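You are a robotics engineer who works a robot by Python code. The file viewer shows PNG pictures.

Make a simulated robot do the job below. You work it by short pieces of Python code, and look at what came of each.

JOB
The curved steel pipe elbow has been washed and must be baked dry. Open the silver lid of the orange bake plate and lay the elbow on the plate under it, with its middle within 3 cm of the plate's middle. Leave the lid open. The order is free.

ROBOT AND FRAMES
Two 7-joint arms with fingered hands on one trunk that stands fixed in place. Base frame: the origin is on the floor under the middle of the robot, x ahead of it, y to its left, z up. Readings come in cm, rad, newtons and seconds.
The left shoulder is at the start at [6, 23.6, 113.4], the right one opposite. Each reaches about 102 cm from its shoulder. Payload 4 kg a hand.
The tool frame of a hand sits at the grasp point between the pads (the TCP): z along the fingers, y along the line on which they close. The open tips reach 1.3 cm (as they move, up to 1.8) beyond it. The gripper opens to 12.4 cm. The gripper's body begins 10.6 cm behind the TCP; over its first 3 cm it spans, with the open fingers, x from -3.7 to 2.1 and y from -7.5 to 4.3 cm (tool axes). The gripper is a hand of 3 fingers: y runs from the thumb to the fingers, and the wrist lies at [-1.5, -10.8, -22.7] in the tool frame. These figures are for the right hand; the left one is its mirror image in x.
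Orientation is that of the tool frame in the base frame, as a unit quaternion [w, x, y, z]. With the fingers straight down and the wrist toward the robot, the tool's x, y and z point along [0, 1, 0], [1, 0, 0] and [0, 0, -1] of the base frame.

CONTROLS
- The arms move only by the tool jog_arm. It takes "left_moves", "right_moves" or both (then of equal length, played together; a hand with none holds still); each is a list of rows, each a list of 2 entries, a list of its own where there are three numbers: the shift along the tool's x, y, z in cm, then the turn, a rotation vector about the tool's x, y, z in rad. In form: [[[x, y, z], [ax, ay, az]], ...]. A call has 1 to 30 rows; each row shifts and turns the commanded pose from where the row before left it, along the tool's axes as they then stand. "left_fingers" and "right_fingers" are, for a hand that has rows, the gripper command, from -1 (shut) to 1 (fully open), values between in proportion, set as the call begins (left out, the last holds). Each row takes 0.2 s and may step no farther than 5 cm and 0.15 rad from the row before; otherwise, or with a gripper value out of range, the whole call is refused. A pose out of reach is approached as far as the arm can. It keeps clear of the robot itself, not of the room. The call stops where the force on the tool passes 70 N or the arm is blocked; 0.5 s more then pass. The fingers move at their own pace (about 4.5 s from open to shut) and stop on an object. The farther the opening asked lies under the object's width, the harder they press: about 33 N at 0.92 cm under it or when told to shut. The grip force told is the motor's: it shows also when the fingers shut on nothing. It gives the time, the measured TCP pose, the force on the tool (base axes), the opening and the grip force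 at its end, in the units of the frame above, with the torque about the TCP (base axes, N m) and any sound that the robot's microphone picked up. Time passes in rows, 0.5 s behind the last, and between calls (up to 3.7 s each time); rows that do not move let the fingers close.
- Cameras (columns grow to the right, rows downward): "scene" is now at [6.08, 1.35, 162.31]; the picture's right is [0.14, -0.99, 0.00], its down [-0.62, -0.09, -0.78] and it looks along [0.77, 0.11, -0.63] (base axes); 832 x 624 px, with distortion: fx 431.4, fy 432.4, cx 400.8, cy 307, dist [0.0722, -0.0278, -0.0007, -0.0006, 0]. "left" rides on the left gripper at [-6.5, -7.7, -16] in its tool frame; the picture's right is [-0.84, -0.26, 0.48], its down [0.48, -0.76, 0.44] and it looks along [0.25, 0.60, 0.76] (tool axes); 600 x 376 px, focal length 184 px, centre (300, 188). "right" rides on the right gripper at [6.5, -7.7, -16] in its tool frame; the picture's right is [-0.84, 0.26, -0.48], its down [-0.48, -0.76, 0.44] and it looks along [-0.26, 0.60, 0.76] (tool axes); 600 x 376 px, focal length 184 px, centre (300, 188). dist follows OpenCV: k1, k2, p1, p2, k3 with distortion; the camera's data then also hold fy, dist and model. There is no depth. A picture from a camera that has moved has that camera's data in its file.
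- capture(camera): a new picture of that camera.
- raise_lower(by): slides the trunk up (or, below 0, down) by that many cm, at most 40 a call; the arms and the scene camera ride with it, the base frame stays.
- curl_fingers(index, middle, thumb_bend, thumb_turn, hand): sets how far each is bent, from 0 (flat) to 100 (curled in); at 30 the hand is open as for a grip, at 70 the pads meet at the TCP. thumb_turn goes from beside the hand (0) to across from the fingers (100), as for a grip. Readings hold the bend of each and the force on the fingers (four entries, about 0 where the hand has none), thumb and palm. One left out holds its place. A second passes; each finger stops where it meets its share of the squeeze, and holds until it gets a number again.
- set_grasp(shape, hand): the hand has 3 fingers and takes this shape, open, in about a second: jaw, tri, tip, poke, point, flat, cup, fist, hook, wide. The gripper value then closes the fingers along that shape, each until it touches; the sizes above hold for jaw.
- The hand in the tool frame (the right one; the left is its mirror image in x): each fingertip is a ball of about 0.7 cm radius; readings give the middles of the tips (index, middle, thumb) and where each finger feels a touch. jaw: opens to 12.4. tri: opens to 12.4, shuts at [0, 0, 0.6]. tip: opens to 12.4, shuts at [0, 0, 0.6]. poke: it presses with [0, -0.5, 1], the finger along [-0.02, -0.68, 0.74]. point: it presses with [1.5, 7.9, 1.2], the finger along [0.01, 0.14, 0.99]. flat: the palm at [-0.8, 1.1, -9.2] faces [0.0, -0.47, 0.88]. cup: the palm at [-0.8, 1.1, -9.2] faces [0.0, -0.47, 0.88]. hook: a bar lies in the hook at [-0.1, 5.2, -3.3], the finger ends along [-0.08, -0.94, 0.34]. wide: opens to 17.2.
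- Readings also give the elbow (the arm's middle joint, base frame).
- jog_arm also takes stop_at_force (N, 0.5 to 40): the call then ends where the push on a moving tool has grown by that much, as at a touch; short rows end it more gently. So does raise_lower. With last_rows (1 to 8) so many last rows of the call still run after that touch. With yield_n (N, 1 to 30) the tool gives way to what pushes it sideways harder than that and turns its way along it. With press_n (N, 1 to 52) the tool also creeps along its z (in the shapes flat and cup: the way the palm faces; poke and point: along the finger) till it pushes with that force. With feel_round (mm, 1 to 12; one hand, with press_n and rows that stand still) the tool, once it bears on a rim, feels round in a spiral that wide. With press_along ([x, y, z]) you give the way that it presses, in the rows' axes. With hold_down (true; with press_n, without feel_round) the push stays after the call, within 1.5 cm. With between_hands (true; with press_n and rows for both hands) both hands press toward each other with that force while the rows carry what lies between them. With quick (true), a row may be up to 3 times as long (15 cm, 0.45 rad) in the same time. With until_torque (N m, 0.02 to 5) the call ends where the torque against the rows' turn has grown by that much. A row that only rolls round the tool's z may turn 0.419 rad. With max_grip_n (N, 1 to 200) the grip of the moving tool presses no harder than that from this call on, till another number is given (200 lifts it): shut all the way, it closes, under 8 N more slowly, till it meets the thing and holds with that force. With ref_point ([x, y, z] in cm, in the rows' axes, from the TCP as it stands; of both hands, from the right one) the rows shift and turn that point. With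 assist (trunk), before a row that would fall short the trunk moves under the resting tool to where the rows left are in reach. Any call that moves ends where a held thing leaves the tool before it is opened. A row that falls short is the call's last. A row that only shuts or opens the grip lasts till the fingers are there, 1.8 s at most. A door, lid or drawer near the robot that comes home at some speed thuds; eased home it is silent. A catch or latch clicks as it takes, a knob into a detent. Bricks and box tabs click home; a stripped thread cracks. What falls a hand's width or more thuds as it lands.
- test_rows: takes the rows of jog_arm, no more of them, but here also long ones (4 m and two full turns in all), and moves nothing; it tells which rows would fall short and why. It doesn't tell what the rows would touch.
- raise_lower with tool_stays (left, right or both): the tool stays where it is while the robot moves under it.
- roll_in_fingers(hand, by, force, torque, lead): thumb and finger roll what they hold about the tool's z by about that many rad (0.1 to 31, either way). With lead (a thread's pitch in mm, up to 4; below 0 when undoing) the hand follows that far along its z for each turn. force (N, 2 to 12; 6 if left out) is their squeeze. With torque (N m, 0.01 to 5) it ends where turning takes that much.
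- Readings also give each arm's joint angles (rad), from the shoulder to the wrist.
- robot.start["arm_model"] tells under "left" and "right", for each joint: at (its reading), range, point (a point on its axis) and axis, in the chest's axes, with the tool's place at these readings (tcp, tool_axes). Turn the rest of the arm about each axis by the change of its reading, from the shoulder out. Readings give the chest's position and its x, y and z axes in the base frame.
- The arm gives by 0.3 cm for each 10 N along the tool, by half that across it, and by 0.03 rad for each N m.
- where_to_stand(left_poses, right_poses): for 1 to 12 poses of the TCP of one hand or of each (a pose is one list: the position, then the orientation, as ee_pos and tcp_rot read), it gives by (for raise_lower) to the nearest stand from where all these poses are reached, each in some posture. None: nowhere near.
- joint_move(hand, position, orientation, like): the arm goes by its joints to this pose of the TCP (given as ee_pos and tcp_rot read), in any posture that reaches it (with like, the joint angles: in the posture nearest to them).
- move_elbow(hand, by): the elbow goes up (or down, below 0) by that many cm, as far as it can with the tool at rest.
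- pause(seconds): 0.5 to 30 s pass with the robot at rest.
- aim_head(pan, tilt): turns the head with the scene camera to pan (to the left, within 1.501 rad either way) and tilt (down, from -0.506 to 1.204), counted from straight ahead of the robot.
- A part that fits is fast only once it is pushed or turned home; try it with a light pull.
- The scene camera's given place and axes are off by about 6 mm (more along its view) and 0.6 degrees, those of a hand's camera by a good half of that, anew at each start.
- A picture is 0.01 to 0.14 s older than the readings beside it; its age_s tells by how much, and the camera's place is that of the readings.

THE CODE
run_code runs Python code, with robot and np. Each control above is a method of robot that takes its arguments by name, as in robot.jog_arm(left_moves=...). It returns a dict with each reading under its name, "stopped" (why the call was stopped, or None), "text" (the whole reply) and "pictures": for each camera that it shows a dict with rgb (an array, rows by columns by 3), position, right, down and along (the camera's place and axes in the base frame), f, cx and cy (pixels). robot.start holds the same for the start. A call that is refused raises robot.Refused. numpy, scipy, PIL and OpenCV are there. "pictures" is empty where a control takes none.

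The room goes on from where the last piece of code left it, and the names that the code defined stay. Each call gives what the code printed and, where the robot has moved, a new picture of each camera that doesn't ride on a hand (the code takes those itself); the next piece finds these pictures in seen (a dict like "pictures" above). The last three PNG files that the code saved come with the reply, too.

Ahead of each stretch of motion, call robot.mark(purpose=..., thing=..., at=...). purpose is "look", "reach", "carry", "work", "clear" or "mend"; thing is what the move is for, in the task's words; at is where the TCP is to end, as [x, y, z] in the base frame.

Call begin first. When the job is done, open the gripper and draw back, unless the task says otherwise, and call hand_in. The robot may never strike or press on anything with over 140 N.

Request:
begin()

```text
The code runs in /workdir/runs/start0.
time: 0.0
left_ee_pos: [45.41, 40.33, 135.6]
left_tcp_rot: [-0.001, 0.707, 0.707, -0.001]
left_wrist_force: [0.5, 0.9, -0.7]
left_ft_torque: [0.0, 0.02, 0.01]
left_finger_gap: 12.33
left_grip_force: 0.1
left_shape: jaw
left_bend: [30.0, 30.0, 30.0, 98.0]
left_finger forces: [0.1, 0.0, 0.1, 0.0, 0.0, 0.0]
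left_fingertips: [[-0.85, 6.96, 0.58], [0.93, 6.93, 0.49], [-0.06, -6.89, 0.24]]
left_joint angles: [0.244, -0.293, 0.127, 1.717, -0.201, 1.028, -0.185]
left_elbow: [-1.39, 35.23, 151.12]
right_ee_pos: [51.95, -3.8, 137.19]
right_tcp_rot: [0.0, 0.707, 0.707, -0.001]
right_wrist_force: [-0.2, -0.5, 1.0]
right_ft_torque: [0.02, -0.02, -0.01]
right_finger_gap: 12.39
right_grip_force: 0.0
right_shape: jaw
right_bend: [30.0, 30.0, 30.0, 98.0]
right_finger forces: [0.0, 0.1, 0.0, 0.0, 0.0, 0.1]
right_fingertips: [[0.77, 6.88, 0.52], [-0.92, 6.91, 0.51], [-0.05, -6.89, 0.22]]
right_joint angles: [-0.782, 0.176, -0.031, 1.525, -0.703, 1.213, 0.812]
right_elbow: [13.82, -29.52, 151.91]
trunk travel left (down, up): [-49.7, 9.3]
chest position: [0.08, -0.08, 113.37]
chest axes: [[1.0, 0.0, -0.0009], [0.0, 1.0, -0.0006], [0.0009, 0.0006, 1.0]]
head pan, tilt: [0.14, 0.681]
at 0 s; pictures: scene
```

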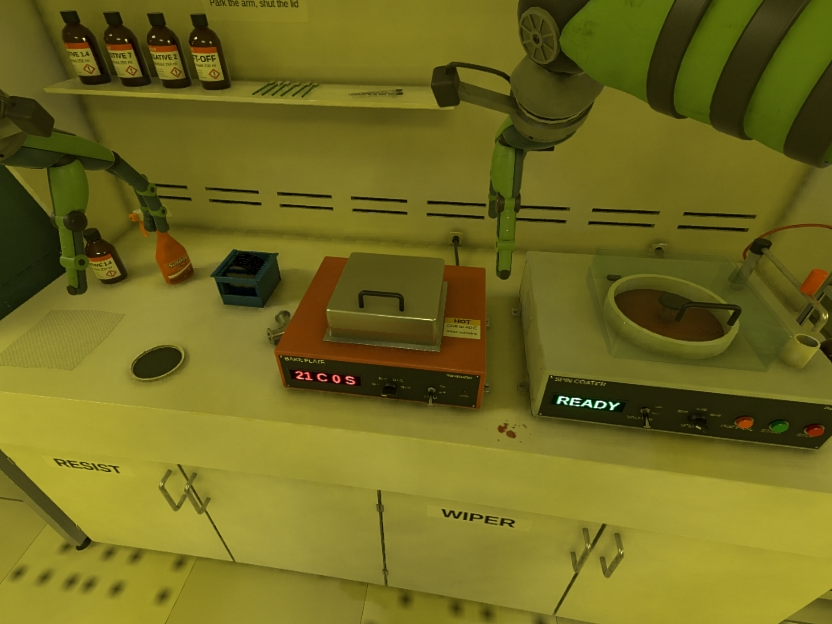

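```python
from PIL import Image
import cv2
print(robot.start.keys())
P0=robot.start['pictures']
for k,v in P0.items(): print(k,{a:b for a,b in v.items() if a!='rgb'})
def save(p,name,box=None,s=1,wb=False):
    im=p['rgb'] if isinstance(p,dict) else p
    im=np.array(im)
    if wb:
        im=im.astype(float); im=im/np.percentile(im.reshape(-1,3),97,axis=0)*235; im=np.clip(im,0,255).astype(np.uint8)
    I=Image.fromarray(im)
    if box: I=I.crop(box)
    I=I.resize((int(I.width*s),int(I.height*s)),Image.BICUBIC)
    I.save(name)
save(P0['scene'],'a.png',(250,230,510,425),4)
L0=robot.capture(camera='left'); R0=robot.capture(camera='right')
print(L0.keys())
save(L0['pictures']['left'],'b.png',None,2)
save(R0['pictures']['right'],'c.png',None,2)
print(robot.start['arm_model'])
```

```text
dict_keys(['stopped', 'text', 'time', 'left_ee_pos', 'left_tcp_rot', 'left_wrist_force', 'left_ft_torque', 'left_finger_gap', 'left_grip_force', 'left_shape', 'left_bend', 'left_finger forces', 'left_fingertips', 'left_joint angles', 'left_elbow', 'right_ee_pos', 'right_tcp_rot', 'right_wrist_force', 'right_ft_torque', 'right_finger_gap', 'right_grip_force', 'right_shape', 'right_bend', 'right_finger forces', 'right_fingertips', 'right_joint angles', 'right_elbow', 'trunk travel left (down, up)', 'chest position', 'chest axes', 'head pan, tilt', 'pictures', 'arm_model'])
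scene {'position': array([  6.08,   1.35, 162.31]), 'right': array([ 1.386e-01, -9.903e-01,  4.000e-04]), 'down': array([-0.6237, -0.0877, -0.7767]), 'along': array([ 0.7692,  0.1074, -0.6299]), 'f': 431.4, 'cx': 400.8, 'cy': 307.0, 'fy': 432.4, 'dist': array([ 0.0722, -0.0278, -0.0007, -0.0006,  0.    ]), 'model': 'radial', 'age_s': 0.043}
right {'position': array([ 44.37,   2.77, 153.23]), 'right': array([ 0.2569, -0.8374,  0.4824]), 'down': array([-0.761 , -0.483 , -0.4333]), 'along': array([ 0.5959, -0.2559, -0.7613]), 'f': 184.0, 'cx': 300.0, 'cy': 188.0, 'age_s': 0.04}
left {'position': array([ 37.75,  33.97, 151.64]), 'right': array([-0.2568, -0.8387, -0.4803]), 'down': array([-0.7601,  0.4822, -0.4355]), 'along': array([ 0.5968,  0.2533, -0.7613]), 'f': 184.0, 'cx': 300.0, 'cy': 188.0, 'age_s': 0.029}
dict_keys(['stopped', 'text', 'taken', 'pictures'])
{'left': {'at': [0.2447, -0.29269, 0.12776, 1.71775, -0.20036, 1.0287, -0.18518], 'range': [[-2.25147, 2.25147], [-1.46608, 2.05949], [-2.56563, 2.56563], [0.03491, 2.56563], [-2.86234, 2.86234], [-2.00713, 2.00713], [-3.00197, 3.00197]], 'point': [[5.91, 17.6, -16.12], [5.9, 23.49, 0.05], [2.55, 26.62, 11.06], [-1.53, 34.69, 37.67], [9.61, 37.7, 42.53], [34.44, 41.68, 44.95], [38.65, 41.68, 39.36]], 'axis': [[-0.0009, 0.3424, 0.9396], [-0.242, 0.9116, -0.3324], [0.2808, -0.2621, -0.9233], [-0.1217, 0.9445, -0.3051], [-0.9829, -0.1576, -0.0956], [-0.1468, 0.983, -0.1104], [-0.6026, -0.0004, 0.7981]], 'slides': [False, False, False, False, False, False, False], 'tcp': [45.22, 40.18, 22.28], 'tool_axes': [[0.0001, 1.0, 0.0005], [1.0, -0.0001, 0.0009], [0.0009, 0.0005, -1.0]]}, 'right': {'at': [-0.78103, 0.17628, -0.03124, 1.52559, -0.70424, 1.21353, 0.81123], 'range': [[-2.25147, 2.25147], [-1.46608, 2.05949], [-2.56563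, 2.56563], [0.03491, 2.56563], [-2.86234, 2.86234], [-2.00713, 2.00713], [-3.00197, 3.00197]], 'point': [[5.91, -17.71, -16.14], [5.9, -23.62, 0.02], [7.37, -26.27, 11.56], [13.64, -29.75, 38.73], [22.63, -22.67, 43.82], [40.95, -5.51, 46.6], [45.17, -5.5, 41.01]], 'axis': [[0.0009, 0.3434, -0.9392], [-0.7043, 0.667, 0.2433], [0.1237, -0.2221, 0.9672], [-0.6821, 0.6888, 0.2454], [0.7256, 0.6793, 0.1099], [-0.5788, 0.6888, -0.4365], [0.6025, 0.0005, -0.7981]], 'slides': [False, False, False, False, False, False, False], 'tcp': [51.73, -3.98, 23.94], 'tool_axes': [[-0.0001, 1.0, 0.0006], [1.0, 0.0001, 0.0009], [0.0009, 0.0006, -1.0]]}}
at 0 s; pictures: a.png, b.png, c.png
```

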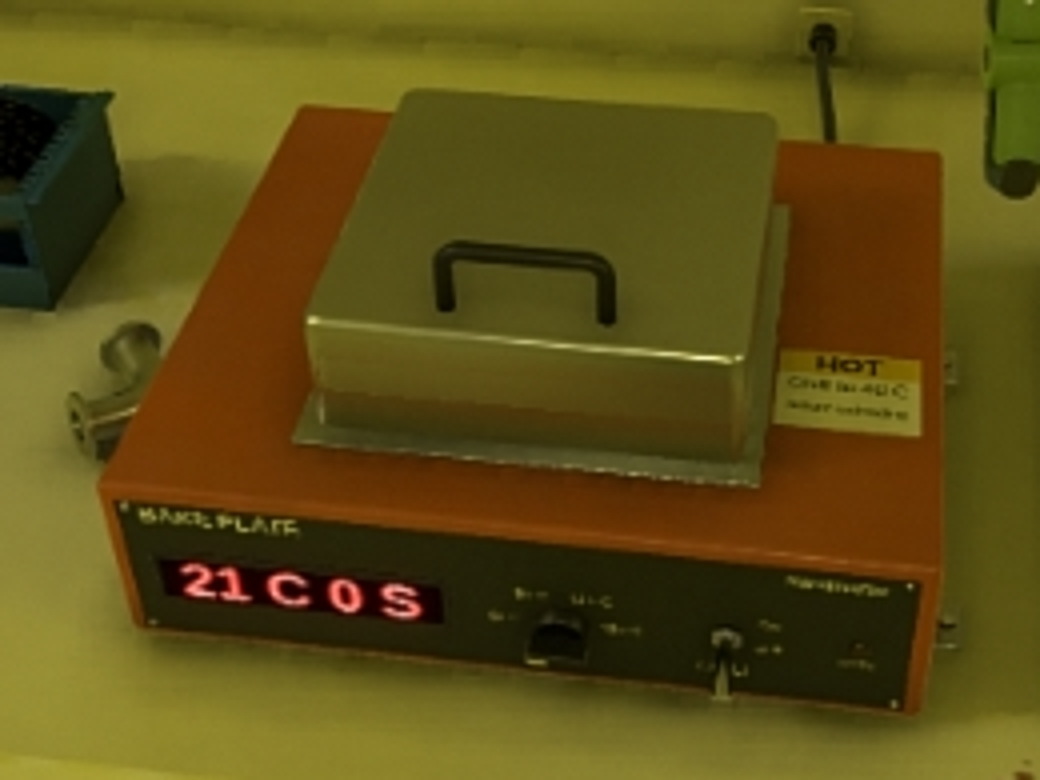

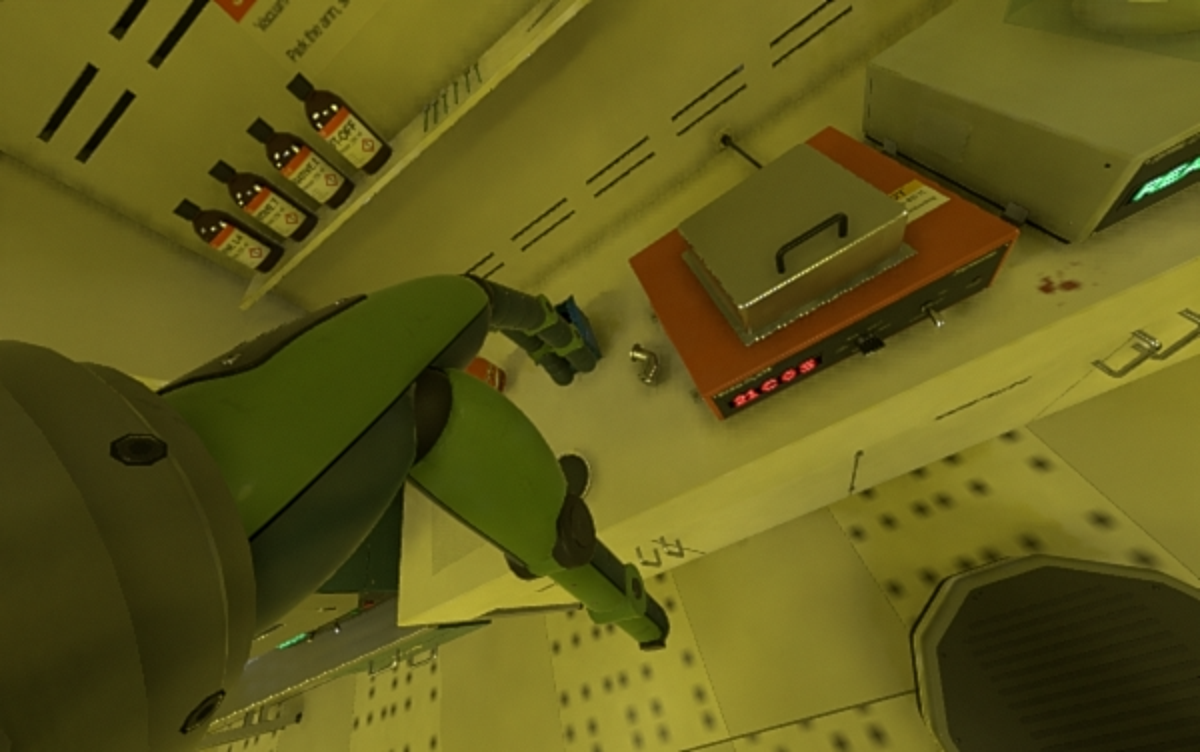

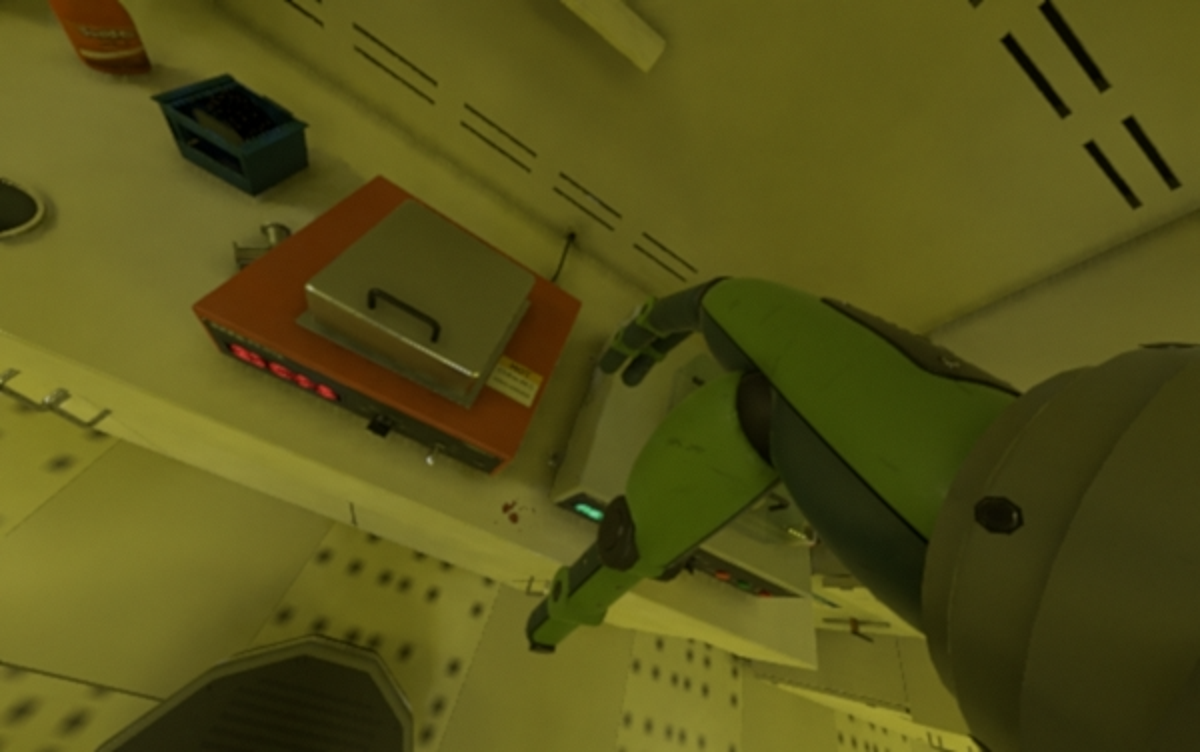

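```python
from PIL import ImageDraw
from scipy.spatial.transform import Rotation as Rot
def zoom(p,name,box,s,step=10,pts=None,gain=1.0):
    im=np.array(p['rgb']).astype(float)
    im=np.clip(im*gain*np.array([1,1,1.0]),0,255).astype(np.uint8)
    I=Image.fromarray(im).crop(box); I=I.resize((I.width*s,I.height*s),Image.BICUBIC)
    d=ImageDraw.Draw(I)
    for x in range((box[0]//step+1)*step,box[2],step):
        X=(x-box[0]+.5)*s; d.line([(X,0),(X,8)],fill=(255,255,255)); d.text((X+2,8),str(x),fill=(255,255,255))
    for y in range((box[1]//step+1)*step,box[3],step):
        Y=(y-box[1]+.5)*s; d.line([(0,Y),(8,Y)],fill=(255,255,255)); d.text((10,Y-5),str(y),fill=(255,255,255))
    if pts is not None:
        for q in pts:
            u,v=proj(p,q); X=(u-box[0]+.5)*s; Y=(v-box[1]+.5)*s
            d.ellipse([X-2.5,Y-2.5,X+2.5,Y+2.5],outline=(0,255,255))
    I.save(name)
def ray(p,u,v):
    fy=p.get('fy',p['f'])
    if 'dist' in p:
        K=np.array([[p['f'],0,p['cx']],[0,fy,p['cy']],[0,0,1]])
        x,y=cv2.undistortPoints(np.array([[[u,v]]],float),K,np.array(p['dist'])).ravel()
    else: x,y=(u-p['cx'])/p['f'],(v-p['cy'])/fy
    d=x*np.array(p['right'])+y*np.array(p['down'])+np.array(p['along'])
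    return np.array(p['position'],float),d/np.linalg.norm(d)
def proj(p,X):
    d=np.array(X,float)-p['position']; c=np.array([d@p['right'],d@p['down'],d@p['along']])
    fy=p.get('fy',p['f'])
    K=np.array([[p['f'],0,p['cx']],[0,fy,p['cy']],[0,0,1]])
    o,_=cv2.projectPoints(c[None],np.zeros(3),np.zeros(3),K,np.array(p.get('dist',np.zeros(5))))
    return o.ravel()
def tri(*obs):
    A=np.zeros((3,3));b=np.zeros(3);rs=[]
    for p,u,v in obs:
        o,d=ray(p,u,v);M=np.eye(3)-np.outer(d,d);A+=M;b+=M@o;rs.append((o,M))
    X=np.linalg.solve(A,b)
    return X.round(2),[round(float(np.linalg.norm(M@(X-o))),2) for o,M in rs]
def onz(p,u,v,z):
    o,d=ray(p,u,v);return (o+d*(z-o[2])/d[2]).round(2)
def avg(cam,n=6):
    ps=[robot.capture(camera=cam)['pictures'][cam] for i in range(n)]
    p=dict(ps[0]);p['rgb']=np.mean([q['rgb'] for q in ps],axis=0).astype(np.uint8);return p
S0=avg('scene');Lp=avg('left');Rp=avg('right')
zoom(S0,'a.png',(255,235,505,420),5,gain=1.5)
zoom(Lp,'b.png',(300,50,520,220),6,gain=1.5)
zoom(Rp,'c.png',(85,75,305,245),6,gain=1.7)
```

```text
at 0 s; pictures: a.png, b.png, c.png
```

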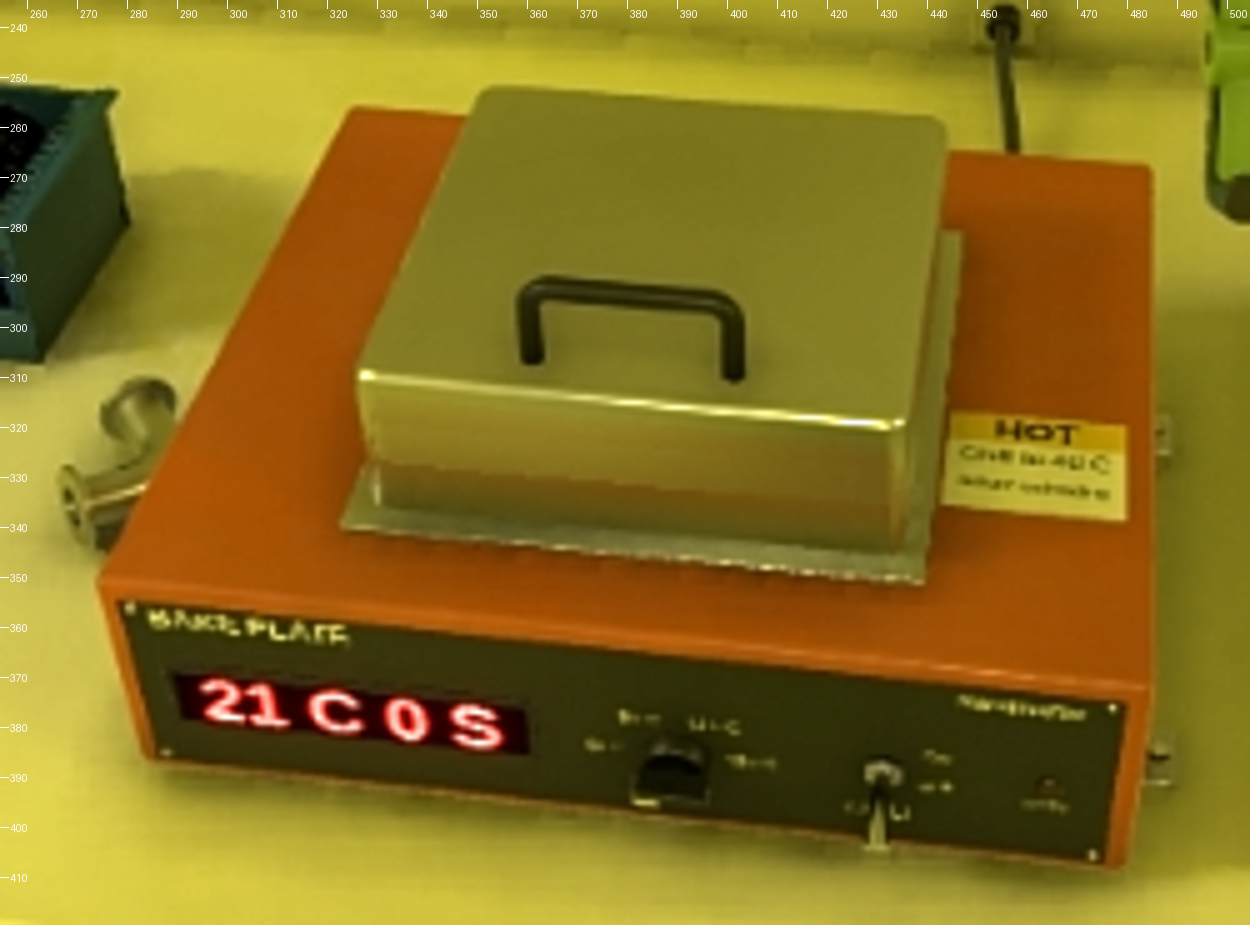

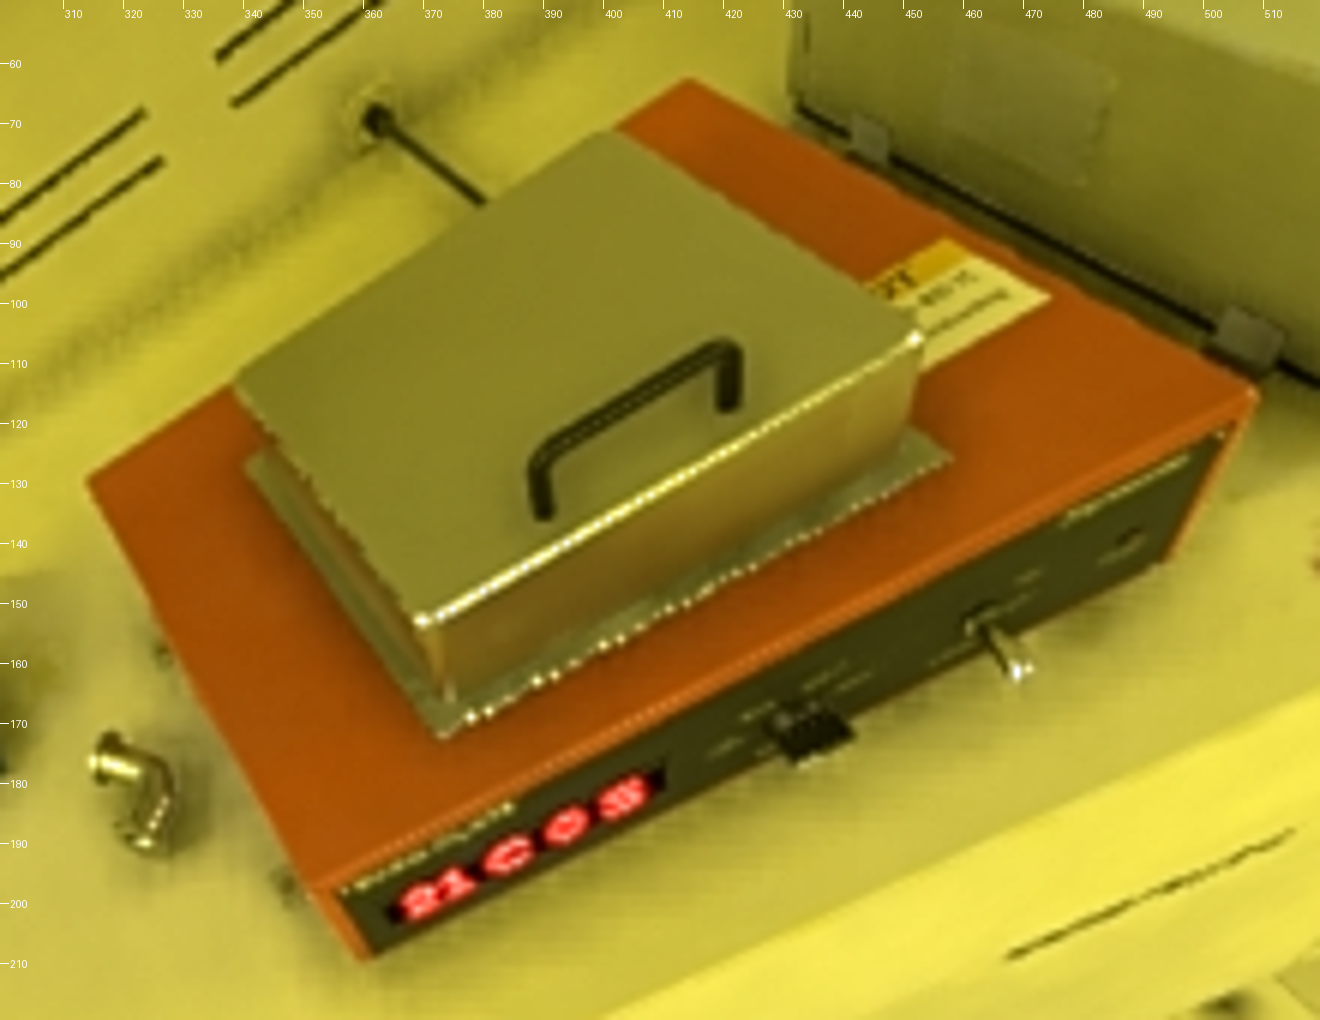

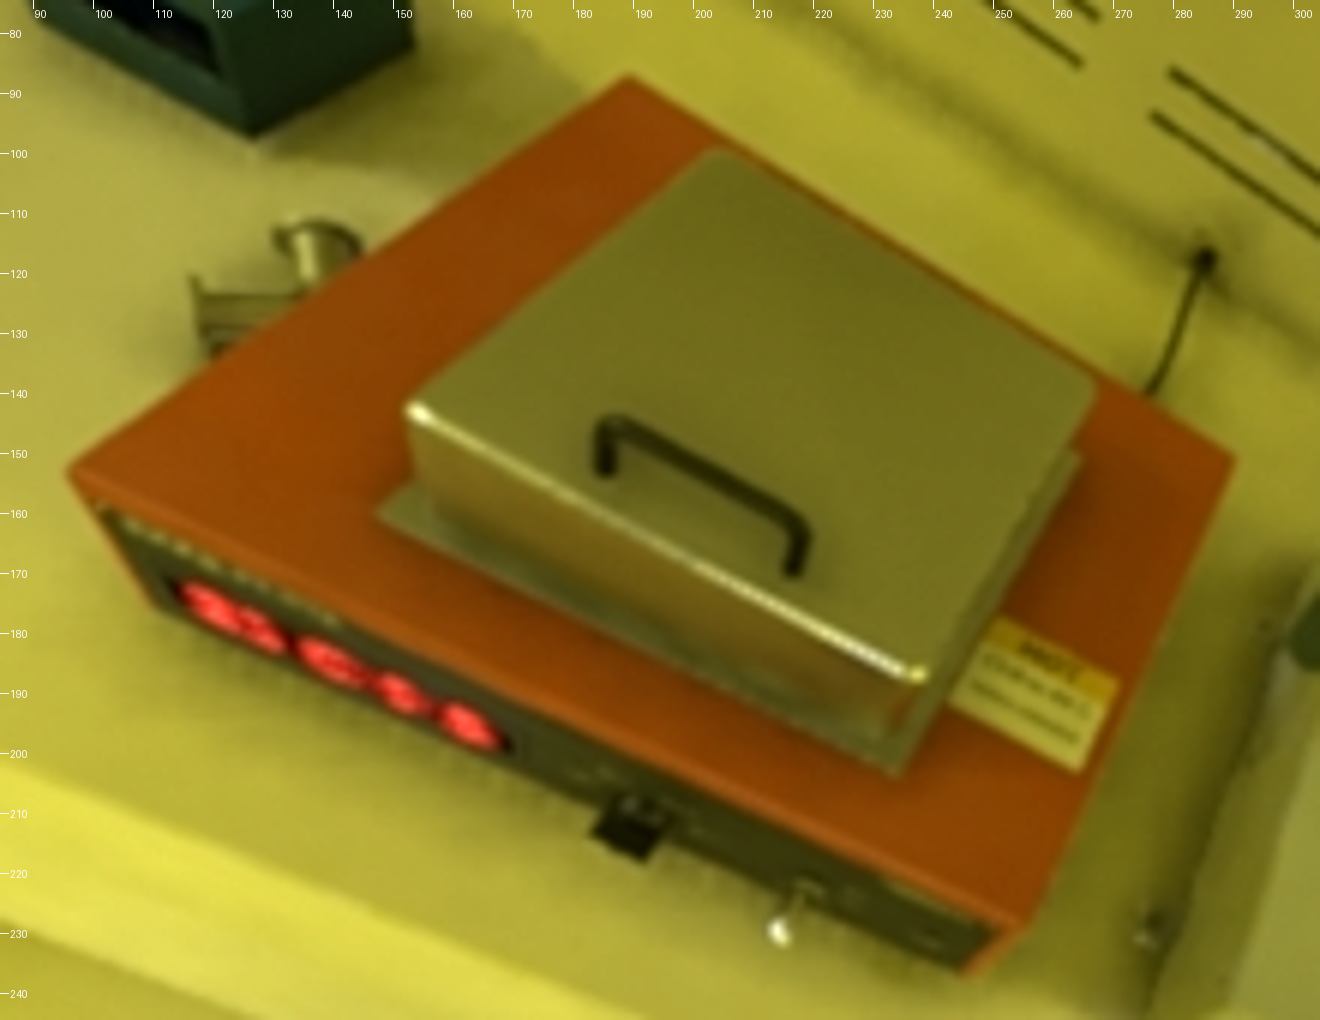

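```python
def Z(p,box,s): return lambda X,Y:(p,box[0]+X/s-.5,box[1]+Y/s-.5)
s=Z(S0,(255,235),5);l=Z(Lp,(300,50),6);r=Z(Rp,(85,75),6)
F={
'boxFL':[s(98,580),l(308,892),r(65,470)],
'boxFR':[s(1152,686),l(1258,392),r(1030,925)],
'boxBL':[s(350,105),l(85,482),r(628,72)],
'boxBR':[s(1153,166),l(690,77),r(1238,458)],
'botFL':[s(145,760),l(364,963),r(155,608)],
'botFR':[s(1125,870),l(1168,560),r(968,978)],
'plFL':[s(340,527),l(441,739),r(375,515)],
'plFR':[s(924,583),l(955,458),r(897,777)],
'plBR':[s(963,232),r(1082,457)],
'lidFL':[s(367,376),l(423,621),r(417,411)],
'lidFR':[s(897,424),l(914,339),r(917,674)],
'lidBL':[s(482,87),l(234,380),r(715,146)],
'lidBR':[s(946,118),l(607,127),r(1099,385)],
'hfootL':[s(532,359),l(543,514),r(605,472)],
'hfootR':[s(734,376),l(728,407),r(793,571)],
'htopL':[s(533,290),l(540,457),r(607,425)],
'htopR':[s(730,305),l(727,348),r(802,525)],
'labFR':[s(1126,521),l(1051,297),r(1079,773)],
'labBR':[s(1126,425),l(947,239),r(1119,682)],
'sw':[s(876,845),l(1018,670),r(780,932)],
'plug':[s(1003,22),l(376,119),r(1204,260)],
}
for k,v in F.items(): print(k,*tri(*v))
```

```text
boxFL [64.85 36.31 99.75] [0.7, 0.44, 0.5]
boxFR [ 64.86  -6.5  100.04] [0.35, 0.46, 0.51]
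boxBL [102.27  36.64  99.14] [0.91, 0.54, 0.68]
boxBR [102.42  -6.84  99.15] [0.57, 0.71, 0.82]
botFL [64.76 36.03 88.87] [0.56, 0.41, 0.47]
botFR [64.83 -6.51 88.89] [0.54, 0.57, 0.7]
plFL [ 68.6   27.08 100.51] [0.59, 0.36, 0.5]
plFR [ 68.54   2.62 100.65] [0.38, 0.48, 0.54]
plBR [ 91.76   2.47 101.5 ] [0.44, 0.44]
lidFL [ 70.33  25.68 107.41] [0.62, 0.45, 0.55]
lidFR [ 70.3    4.12 107.48] [0.34, 0.5, 0.5]
lidBL [ 92.12  26.11 107.52] [0.7, 0.5, 0.6]
lidBR [ 92.58   3.74 107.39] [0.47, 0.61, 0.66]
hfootL [ 71.72  19.07 107.92] [0.47, 0.53, 0.55]
hfootR [ 71.72  10.81 107.96] [0.4, 0.5, 0.52]
htopL [ 71.54  18.84 111.55] [0.54, 0.58, 0.61]
htopR [ 71.73  10.96 111.46] [0.39, 0.42, 0.47]
labFR [ 73.74  -5.49 100.29] [0.36, 0.64, 0.66]
labBR [ 80.11  -5.48 100.16] [0.4, 0.54, 0.6]
sw [61.63  3.66 92.79] [0.44, 0.44, 0.53]
plug [131.34   1.71  90.45] [0.81, 0.9, 1.05]
at 0 s; pictures: none, as the robot has not moved
```

```python
from scipy.optimize import least_squares
S0['cam']='scene';Lp['cam']='left';Rp['cam']='right'
CAM=['scene','left','right']
def corr(p,c):
    R=np.array([p['right'],p['down'],p['along']]).T
    U,_,Vt=np.linalg.svd(R);R=U@Vt
    q=dict(p);q['position']=np.array(p['position'])+R@c[:3]
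    R2=R@Rot.from_rotvec(c[3:6]).as_matrix()
    q['right'],q['down'],q['along']=R2.T
    return q
def BA(F,extra=None):
    names=list(F);X0=np.array([tri(*F[k])[0] for k in names])
    def res(x):
        C=x[:18].reshape(3,6);X=x[18:].reshape(-1,3);o=[]
        for k,Xi in zip(names,X):
            for p,u,v in F[k]:
                o+=list((proj(corr(p,C[CAM.index(p['cam'])]),Xi)-[u,v])/0.5)
        o+=list(C[0]/[.4,.4,.7,.007,.007,.007])+list(C[1]/[.25,.25,.35,.004,.004,.004])+list(C[2]/[.25,.25,.35,.004,.004,.004])
        if extra: o+=extra(dict(zip(names,X)))
        return np.array(o)
    sol=least_squares(res,np.r_[np.zeros(18),X0.ravel()],loss='soft_l1',x_scale='jac')
    C=sol.x[:18].reshape(3,6);return C,dict(zip(names,sol.x[18:].reshape(-1,3))),sol
def extra(X):
    o=[]
    for a,b in [('boxFL','boxFR'),('boxFL','boxBL'),('boxFR','boxBR'),('plFL','plFR'),('botFL','botFR'),('lidFL','lidFR'),('labFR','labBR')]: o.append((X[a][2]-X[b][2])/0.25)
    return o
C,X,sol=BA(F,extra)
np.set_printoptions(precision=3,suppress=True)
print(C,sol.cost)
for k in X: print(k,X[k].round(2))
zoom(S0,'a.png',(255,300,305,355),18,5,gain=1.5)
zoom(Lp,'b.png',(305,162,345,202),24,5,gain=1.5)
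zoom(Rp,'c.png',(108,100,153,145),22,5,gain=1.7)
```

```text
[[ 0.153 -0.096 -0.381  0.002 -0.012  0.   ]
 [ 0.175  0.118  0.156 -0.     0.001  0.008]
 [-0.014 -0.21  -0.148  0.002  0.001  0.   ]] 11.611909339151694
boxFL [ 64.49  36.51 100.36]
boxFR [ 64.54  -5.97 100.44]
boxBL [100.87  36.63 100.34]
boxBR [100.79  -6.03 100.4 ]
botFL [64.51 36.37 89.31]
botFR [64.56 -6.01 89.3 ]
plFL [ 68.17  27.36 101.11]
plFR [ 68.15   3.1  101.15]
plBR [ 92.46   3.13 101.25]
lidFL [ 69.86  25.95 107.98]
lidFR [ 69.83   4.58 107.99]
lidBL [ 91.05  26.28 108.4 ]
lidBR [ 91.39   4.28 108.32]
hfootL [ 71.23  19.39 108.46]
hfootR [ 71.23  11.21 108.5 ]
htopL [ 71.06  19.15 112.07]
htopR [ 71.23  11.35 111.99]
labFR [ 73.25  -4.88 100.89]
labBR [ 79.38  -4.84 100.92]
sw [61.31  4.12 93.22]
plug [128.33   2.47  92.4 ]
at 0 s; pictures: a.png, b.png, c.png
```

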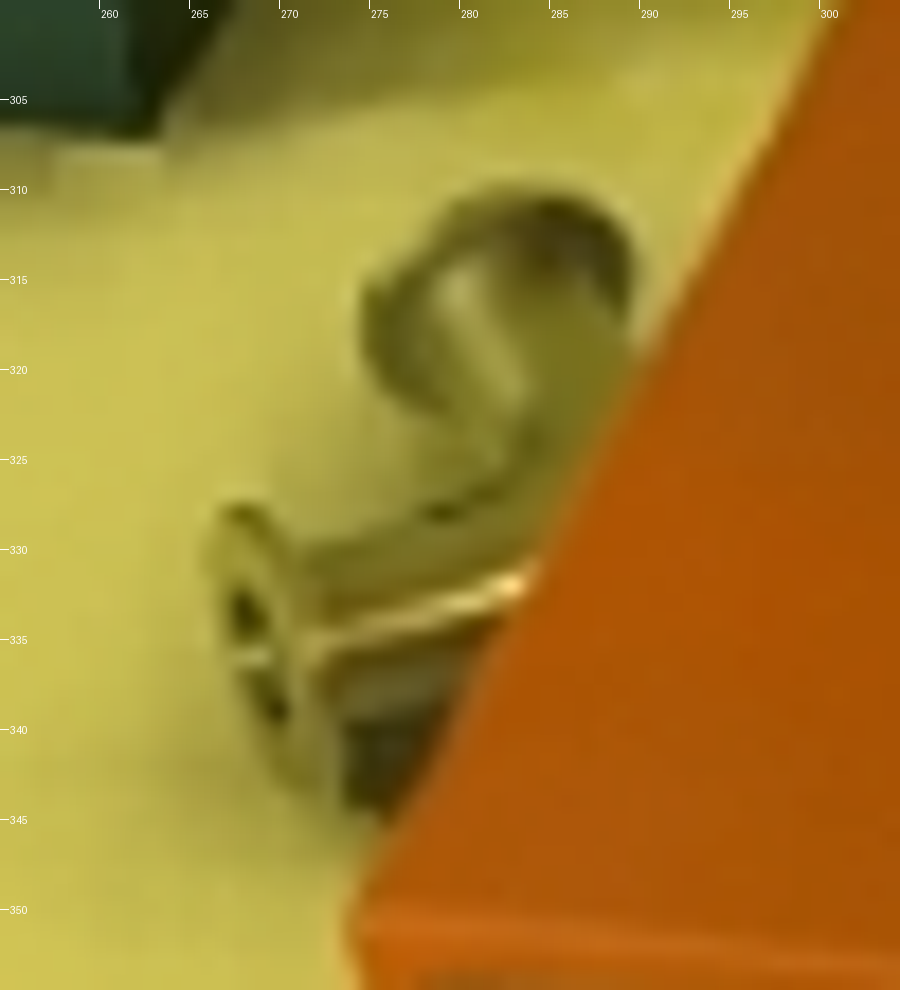

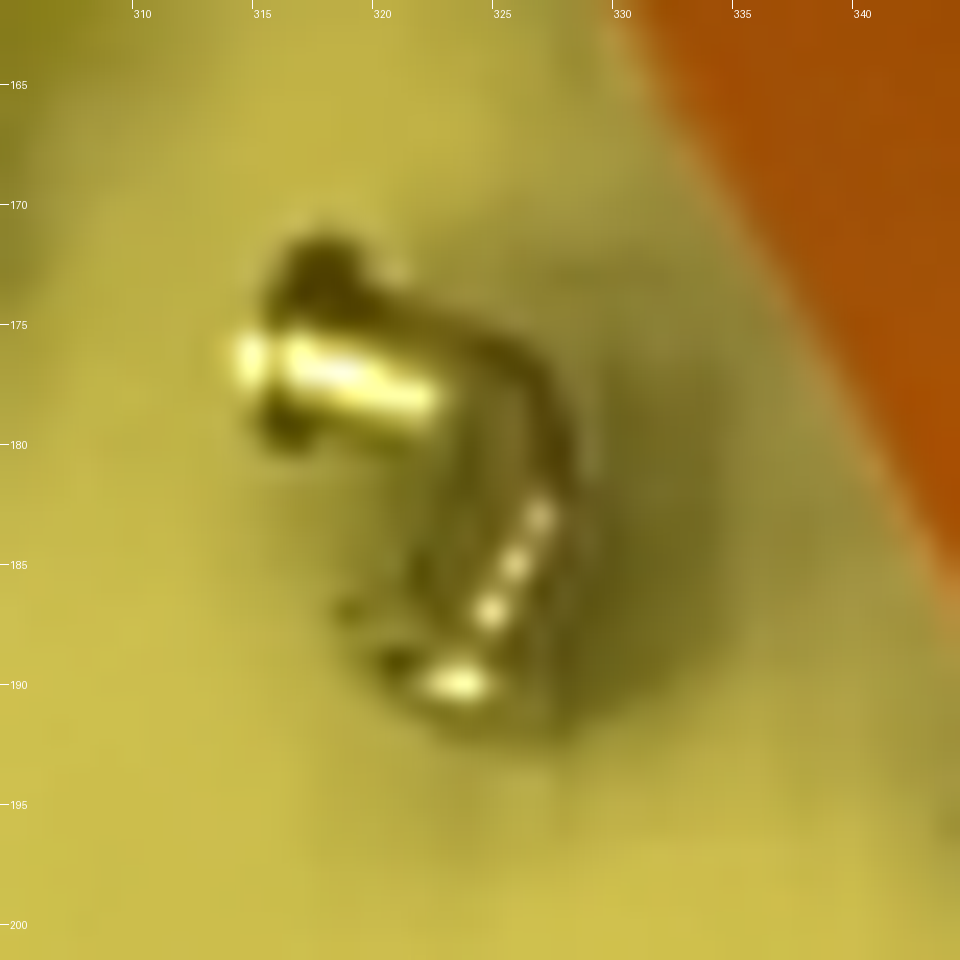

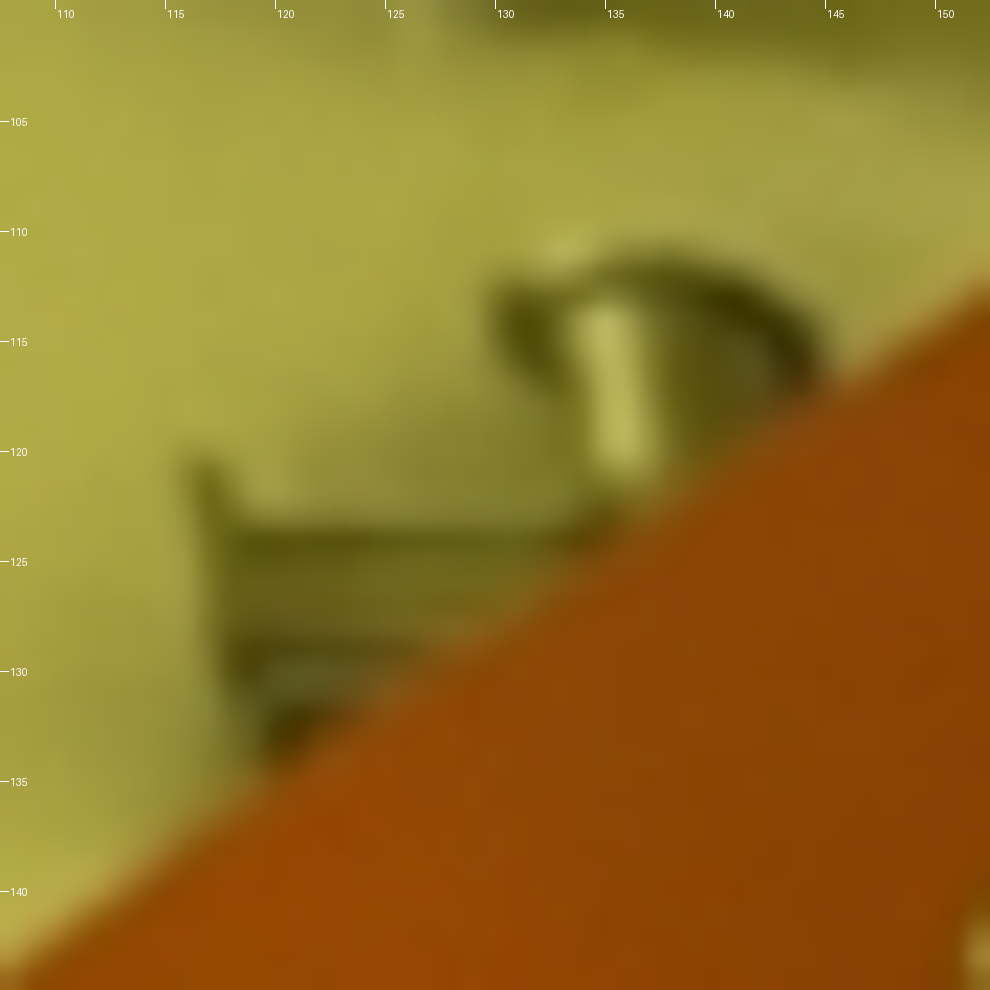

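```python
Sc,Lc,Rc=corr(S0,C[0]),corr(Lp,C[1]),corr(Rp,C[2])
print('flangeA(near)',tri((Sc,269.3,335.7),(Lc,322.7,189.3),(Rc,117.7,128)))
print('flangeB(far)',tri((Sc,282.2,316.3),(Lc,316.5,176),(Rc,137.3,115.3)))
print('corner',onz(Lc,326.7,179,90.2),onz(Lc,325.3,179.8,90.2))
# bench: stain
print('stain',tri((Sc,511,434),(Lc,534,143),(Rc,256,259)))
print('dish',tri((Sc,157,362),(Rc,-3,102)))
print('shelf left front corner',tri((Sc,44,89),(Lc,120,153)))
print('shelf right corner',tri((Rc,323.5,36),(Sc,452,108)))
print('rack FR bottom',tri((Sc,263,307),(Rc,126.5,97.5)), 'BR bot',tri((Sc,280.5,279),(Rc,153.5,82)),'top BR',tri((Sc,278,253),(Rc,154,62)))
print('rack top FL',tri((Sc,211,276),(Rc,76,48.5)))
for uv in [(0,392),(300,428),(600,463),(830,490)]: print(onz(Sc,*uv,88.5))
zoom(S0,'a.png',(0,0,520,320),2,20,gain=1.4)
zoom(Rp,'b.png',(0,0,400,200),3,20,gain=1.6)
zoom(Lp,'c.png',(50,0,450,250),3,20,gain=1.6)
```

```text
flangeA(near) (array([78.73, 45.17, 90.35]), [0.08, 0.25, 0.23])
flangeB(far) (array([86.8 , 45.31, 89.77]), [0.18, 0.21, 0.21])
corner [82.6 42.  90.2] [82.61 42.66 90.2 ]
stain (array([ 59.75, -12.19,  88.52]), [0.17, 0.11, 0.16])
dish (array([71.53, 71.8 , 84.66]), [0.19, 0.19])
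shelf left front corner (array([ 95.81,  90.61, 139.27]), [0.1, 0.1])
shelf right corner (array([ 88.59,   4.37, 141.36]), [0.23, 0.23])
rack FR bottom (array([91.89, 52.95, 88.14]), [0.22, 0.22]) BR bot (array([104.5 ,  52.6 ,  88.71]), [0.2, 0.2]) top BR (array([104.9 ,  51.74,  97.44]), [0.14, 0.14])
rack top FL (array([91.84, 65.  , 97.26]), [0.18, 0.18])
[55.88 96.08 88.5 ]
[55.26 29.7  88.5 ]
[ 56.12 -28.18  88.5 ]
[ 57.01 -65.75  88.5 ]
at 0 s; pictures: a.png, b.png, c.png
```

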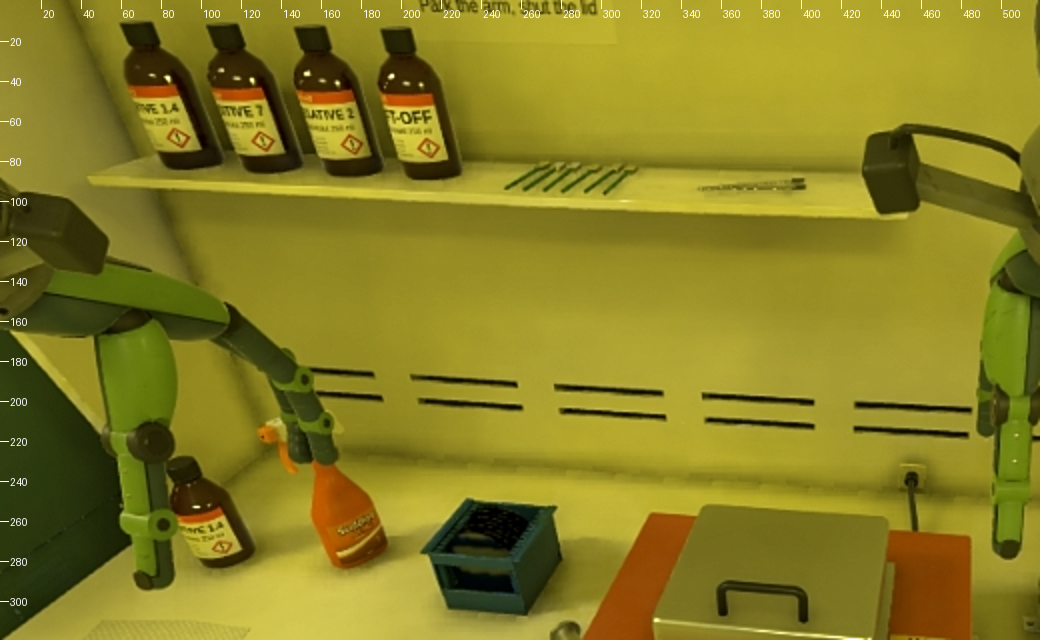

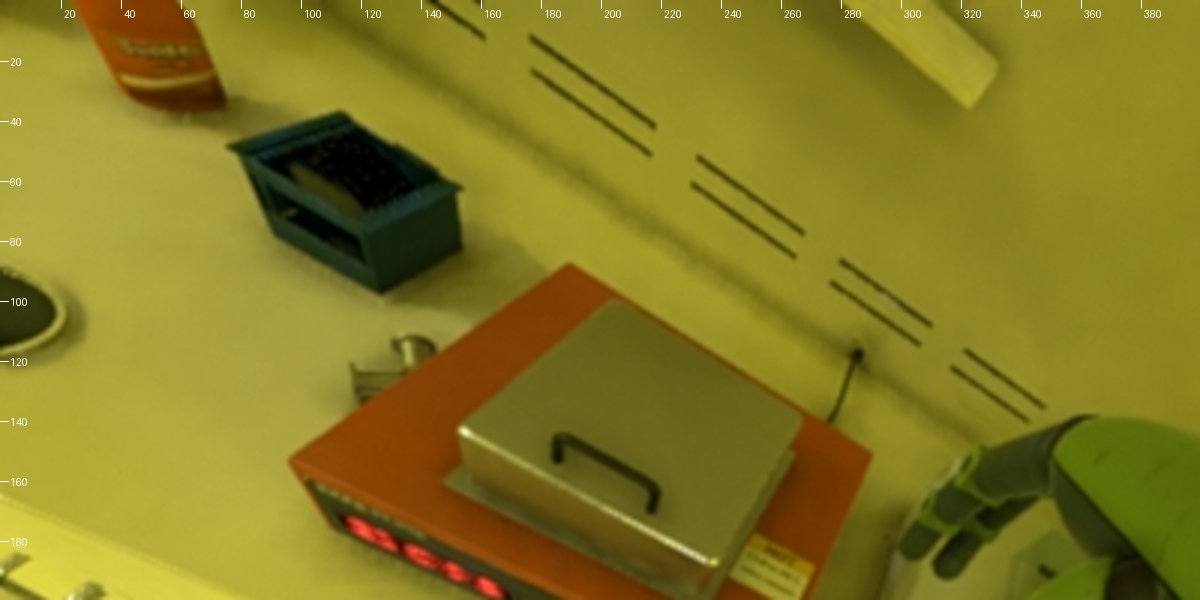

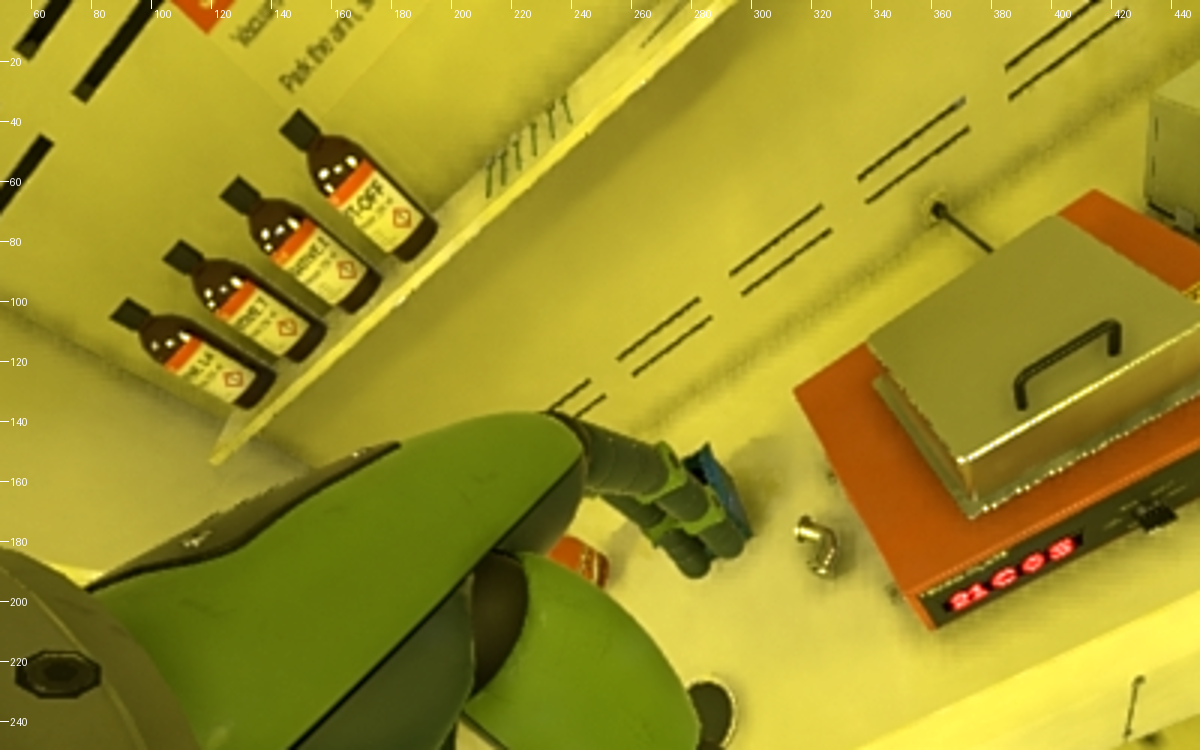

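```python
print('swab1 front',tri((Sc,252.5,94),(Lc,212.3,65)),'bottle cap4',tri((Sc,198,15),(Lc,146.5,39.5)),'cap1',tri((Sc,69,12),(Lc,90,102.5)))
zoom(S0,'a.png',(0,80,200,305),5,10,gain=1.7)
zoom(S0,'b.png',(420,0,660,290),4,10,gain=1.7)
zoom(Lp,'c.png',(150,110,370,340),5,10,gain=1.7)
```

```text
swab1 front (array([115.64,  54.42, 135.72]), [0.21, 0.21]) bottle cap4 (array([120.35,  65.91, 150.55]), [0.22, 0.22]) cap1 (array([117.5 ,  96.11, 150.57]), [0.27, 0.27])
at 0 s; pictures: a.png, b.png, c.png
```

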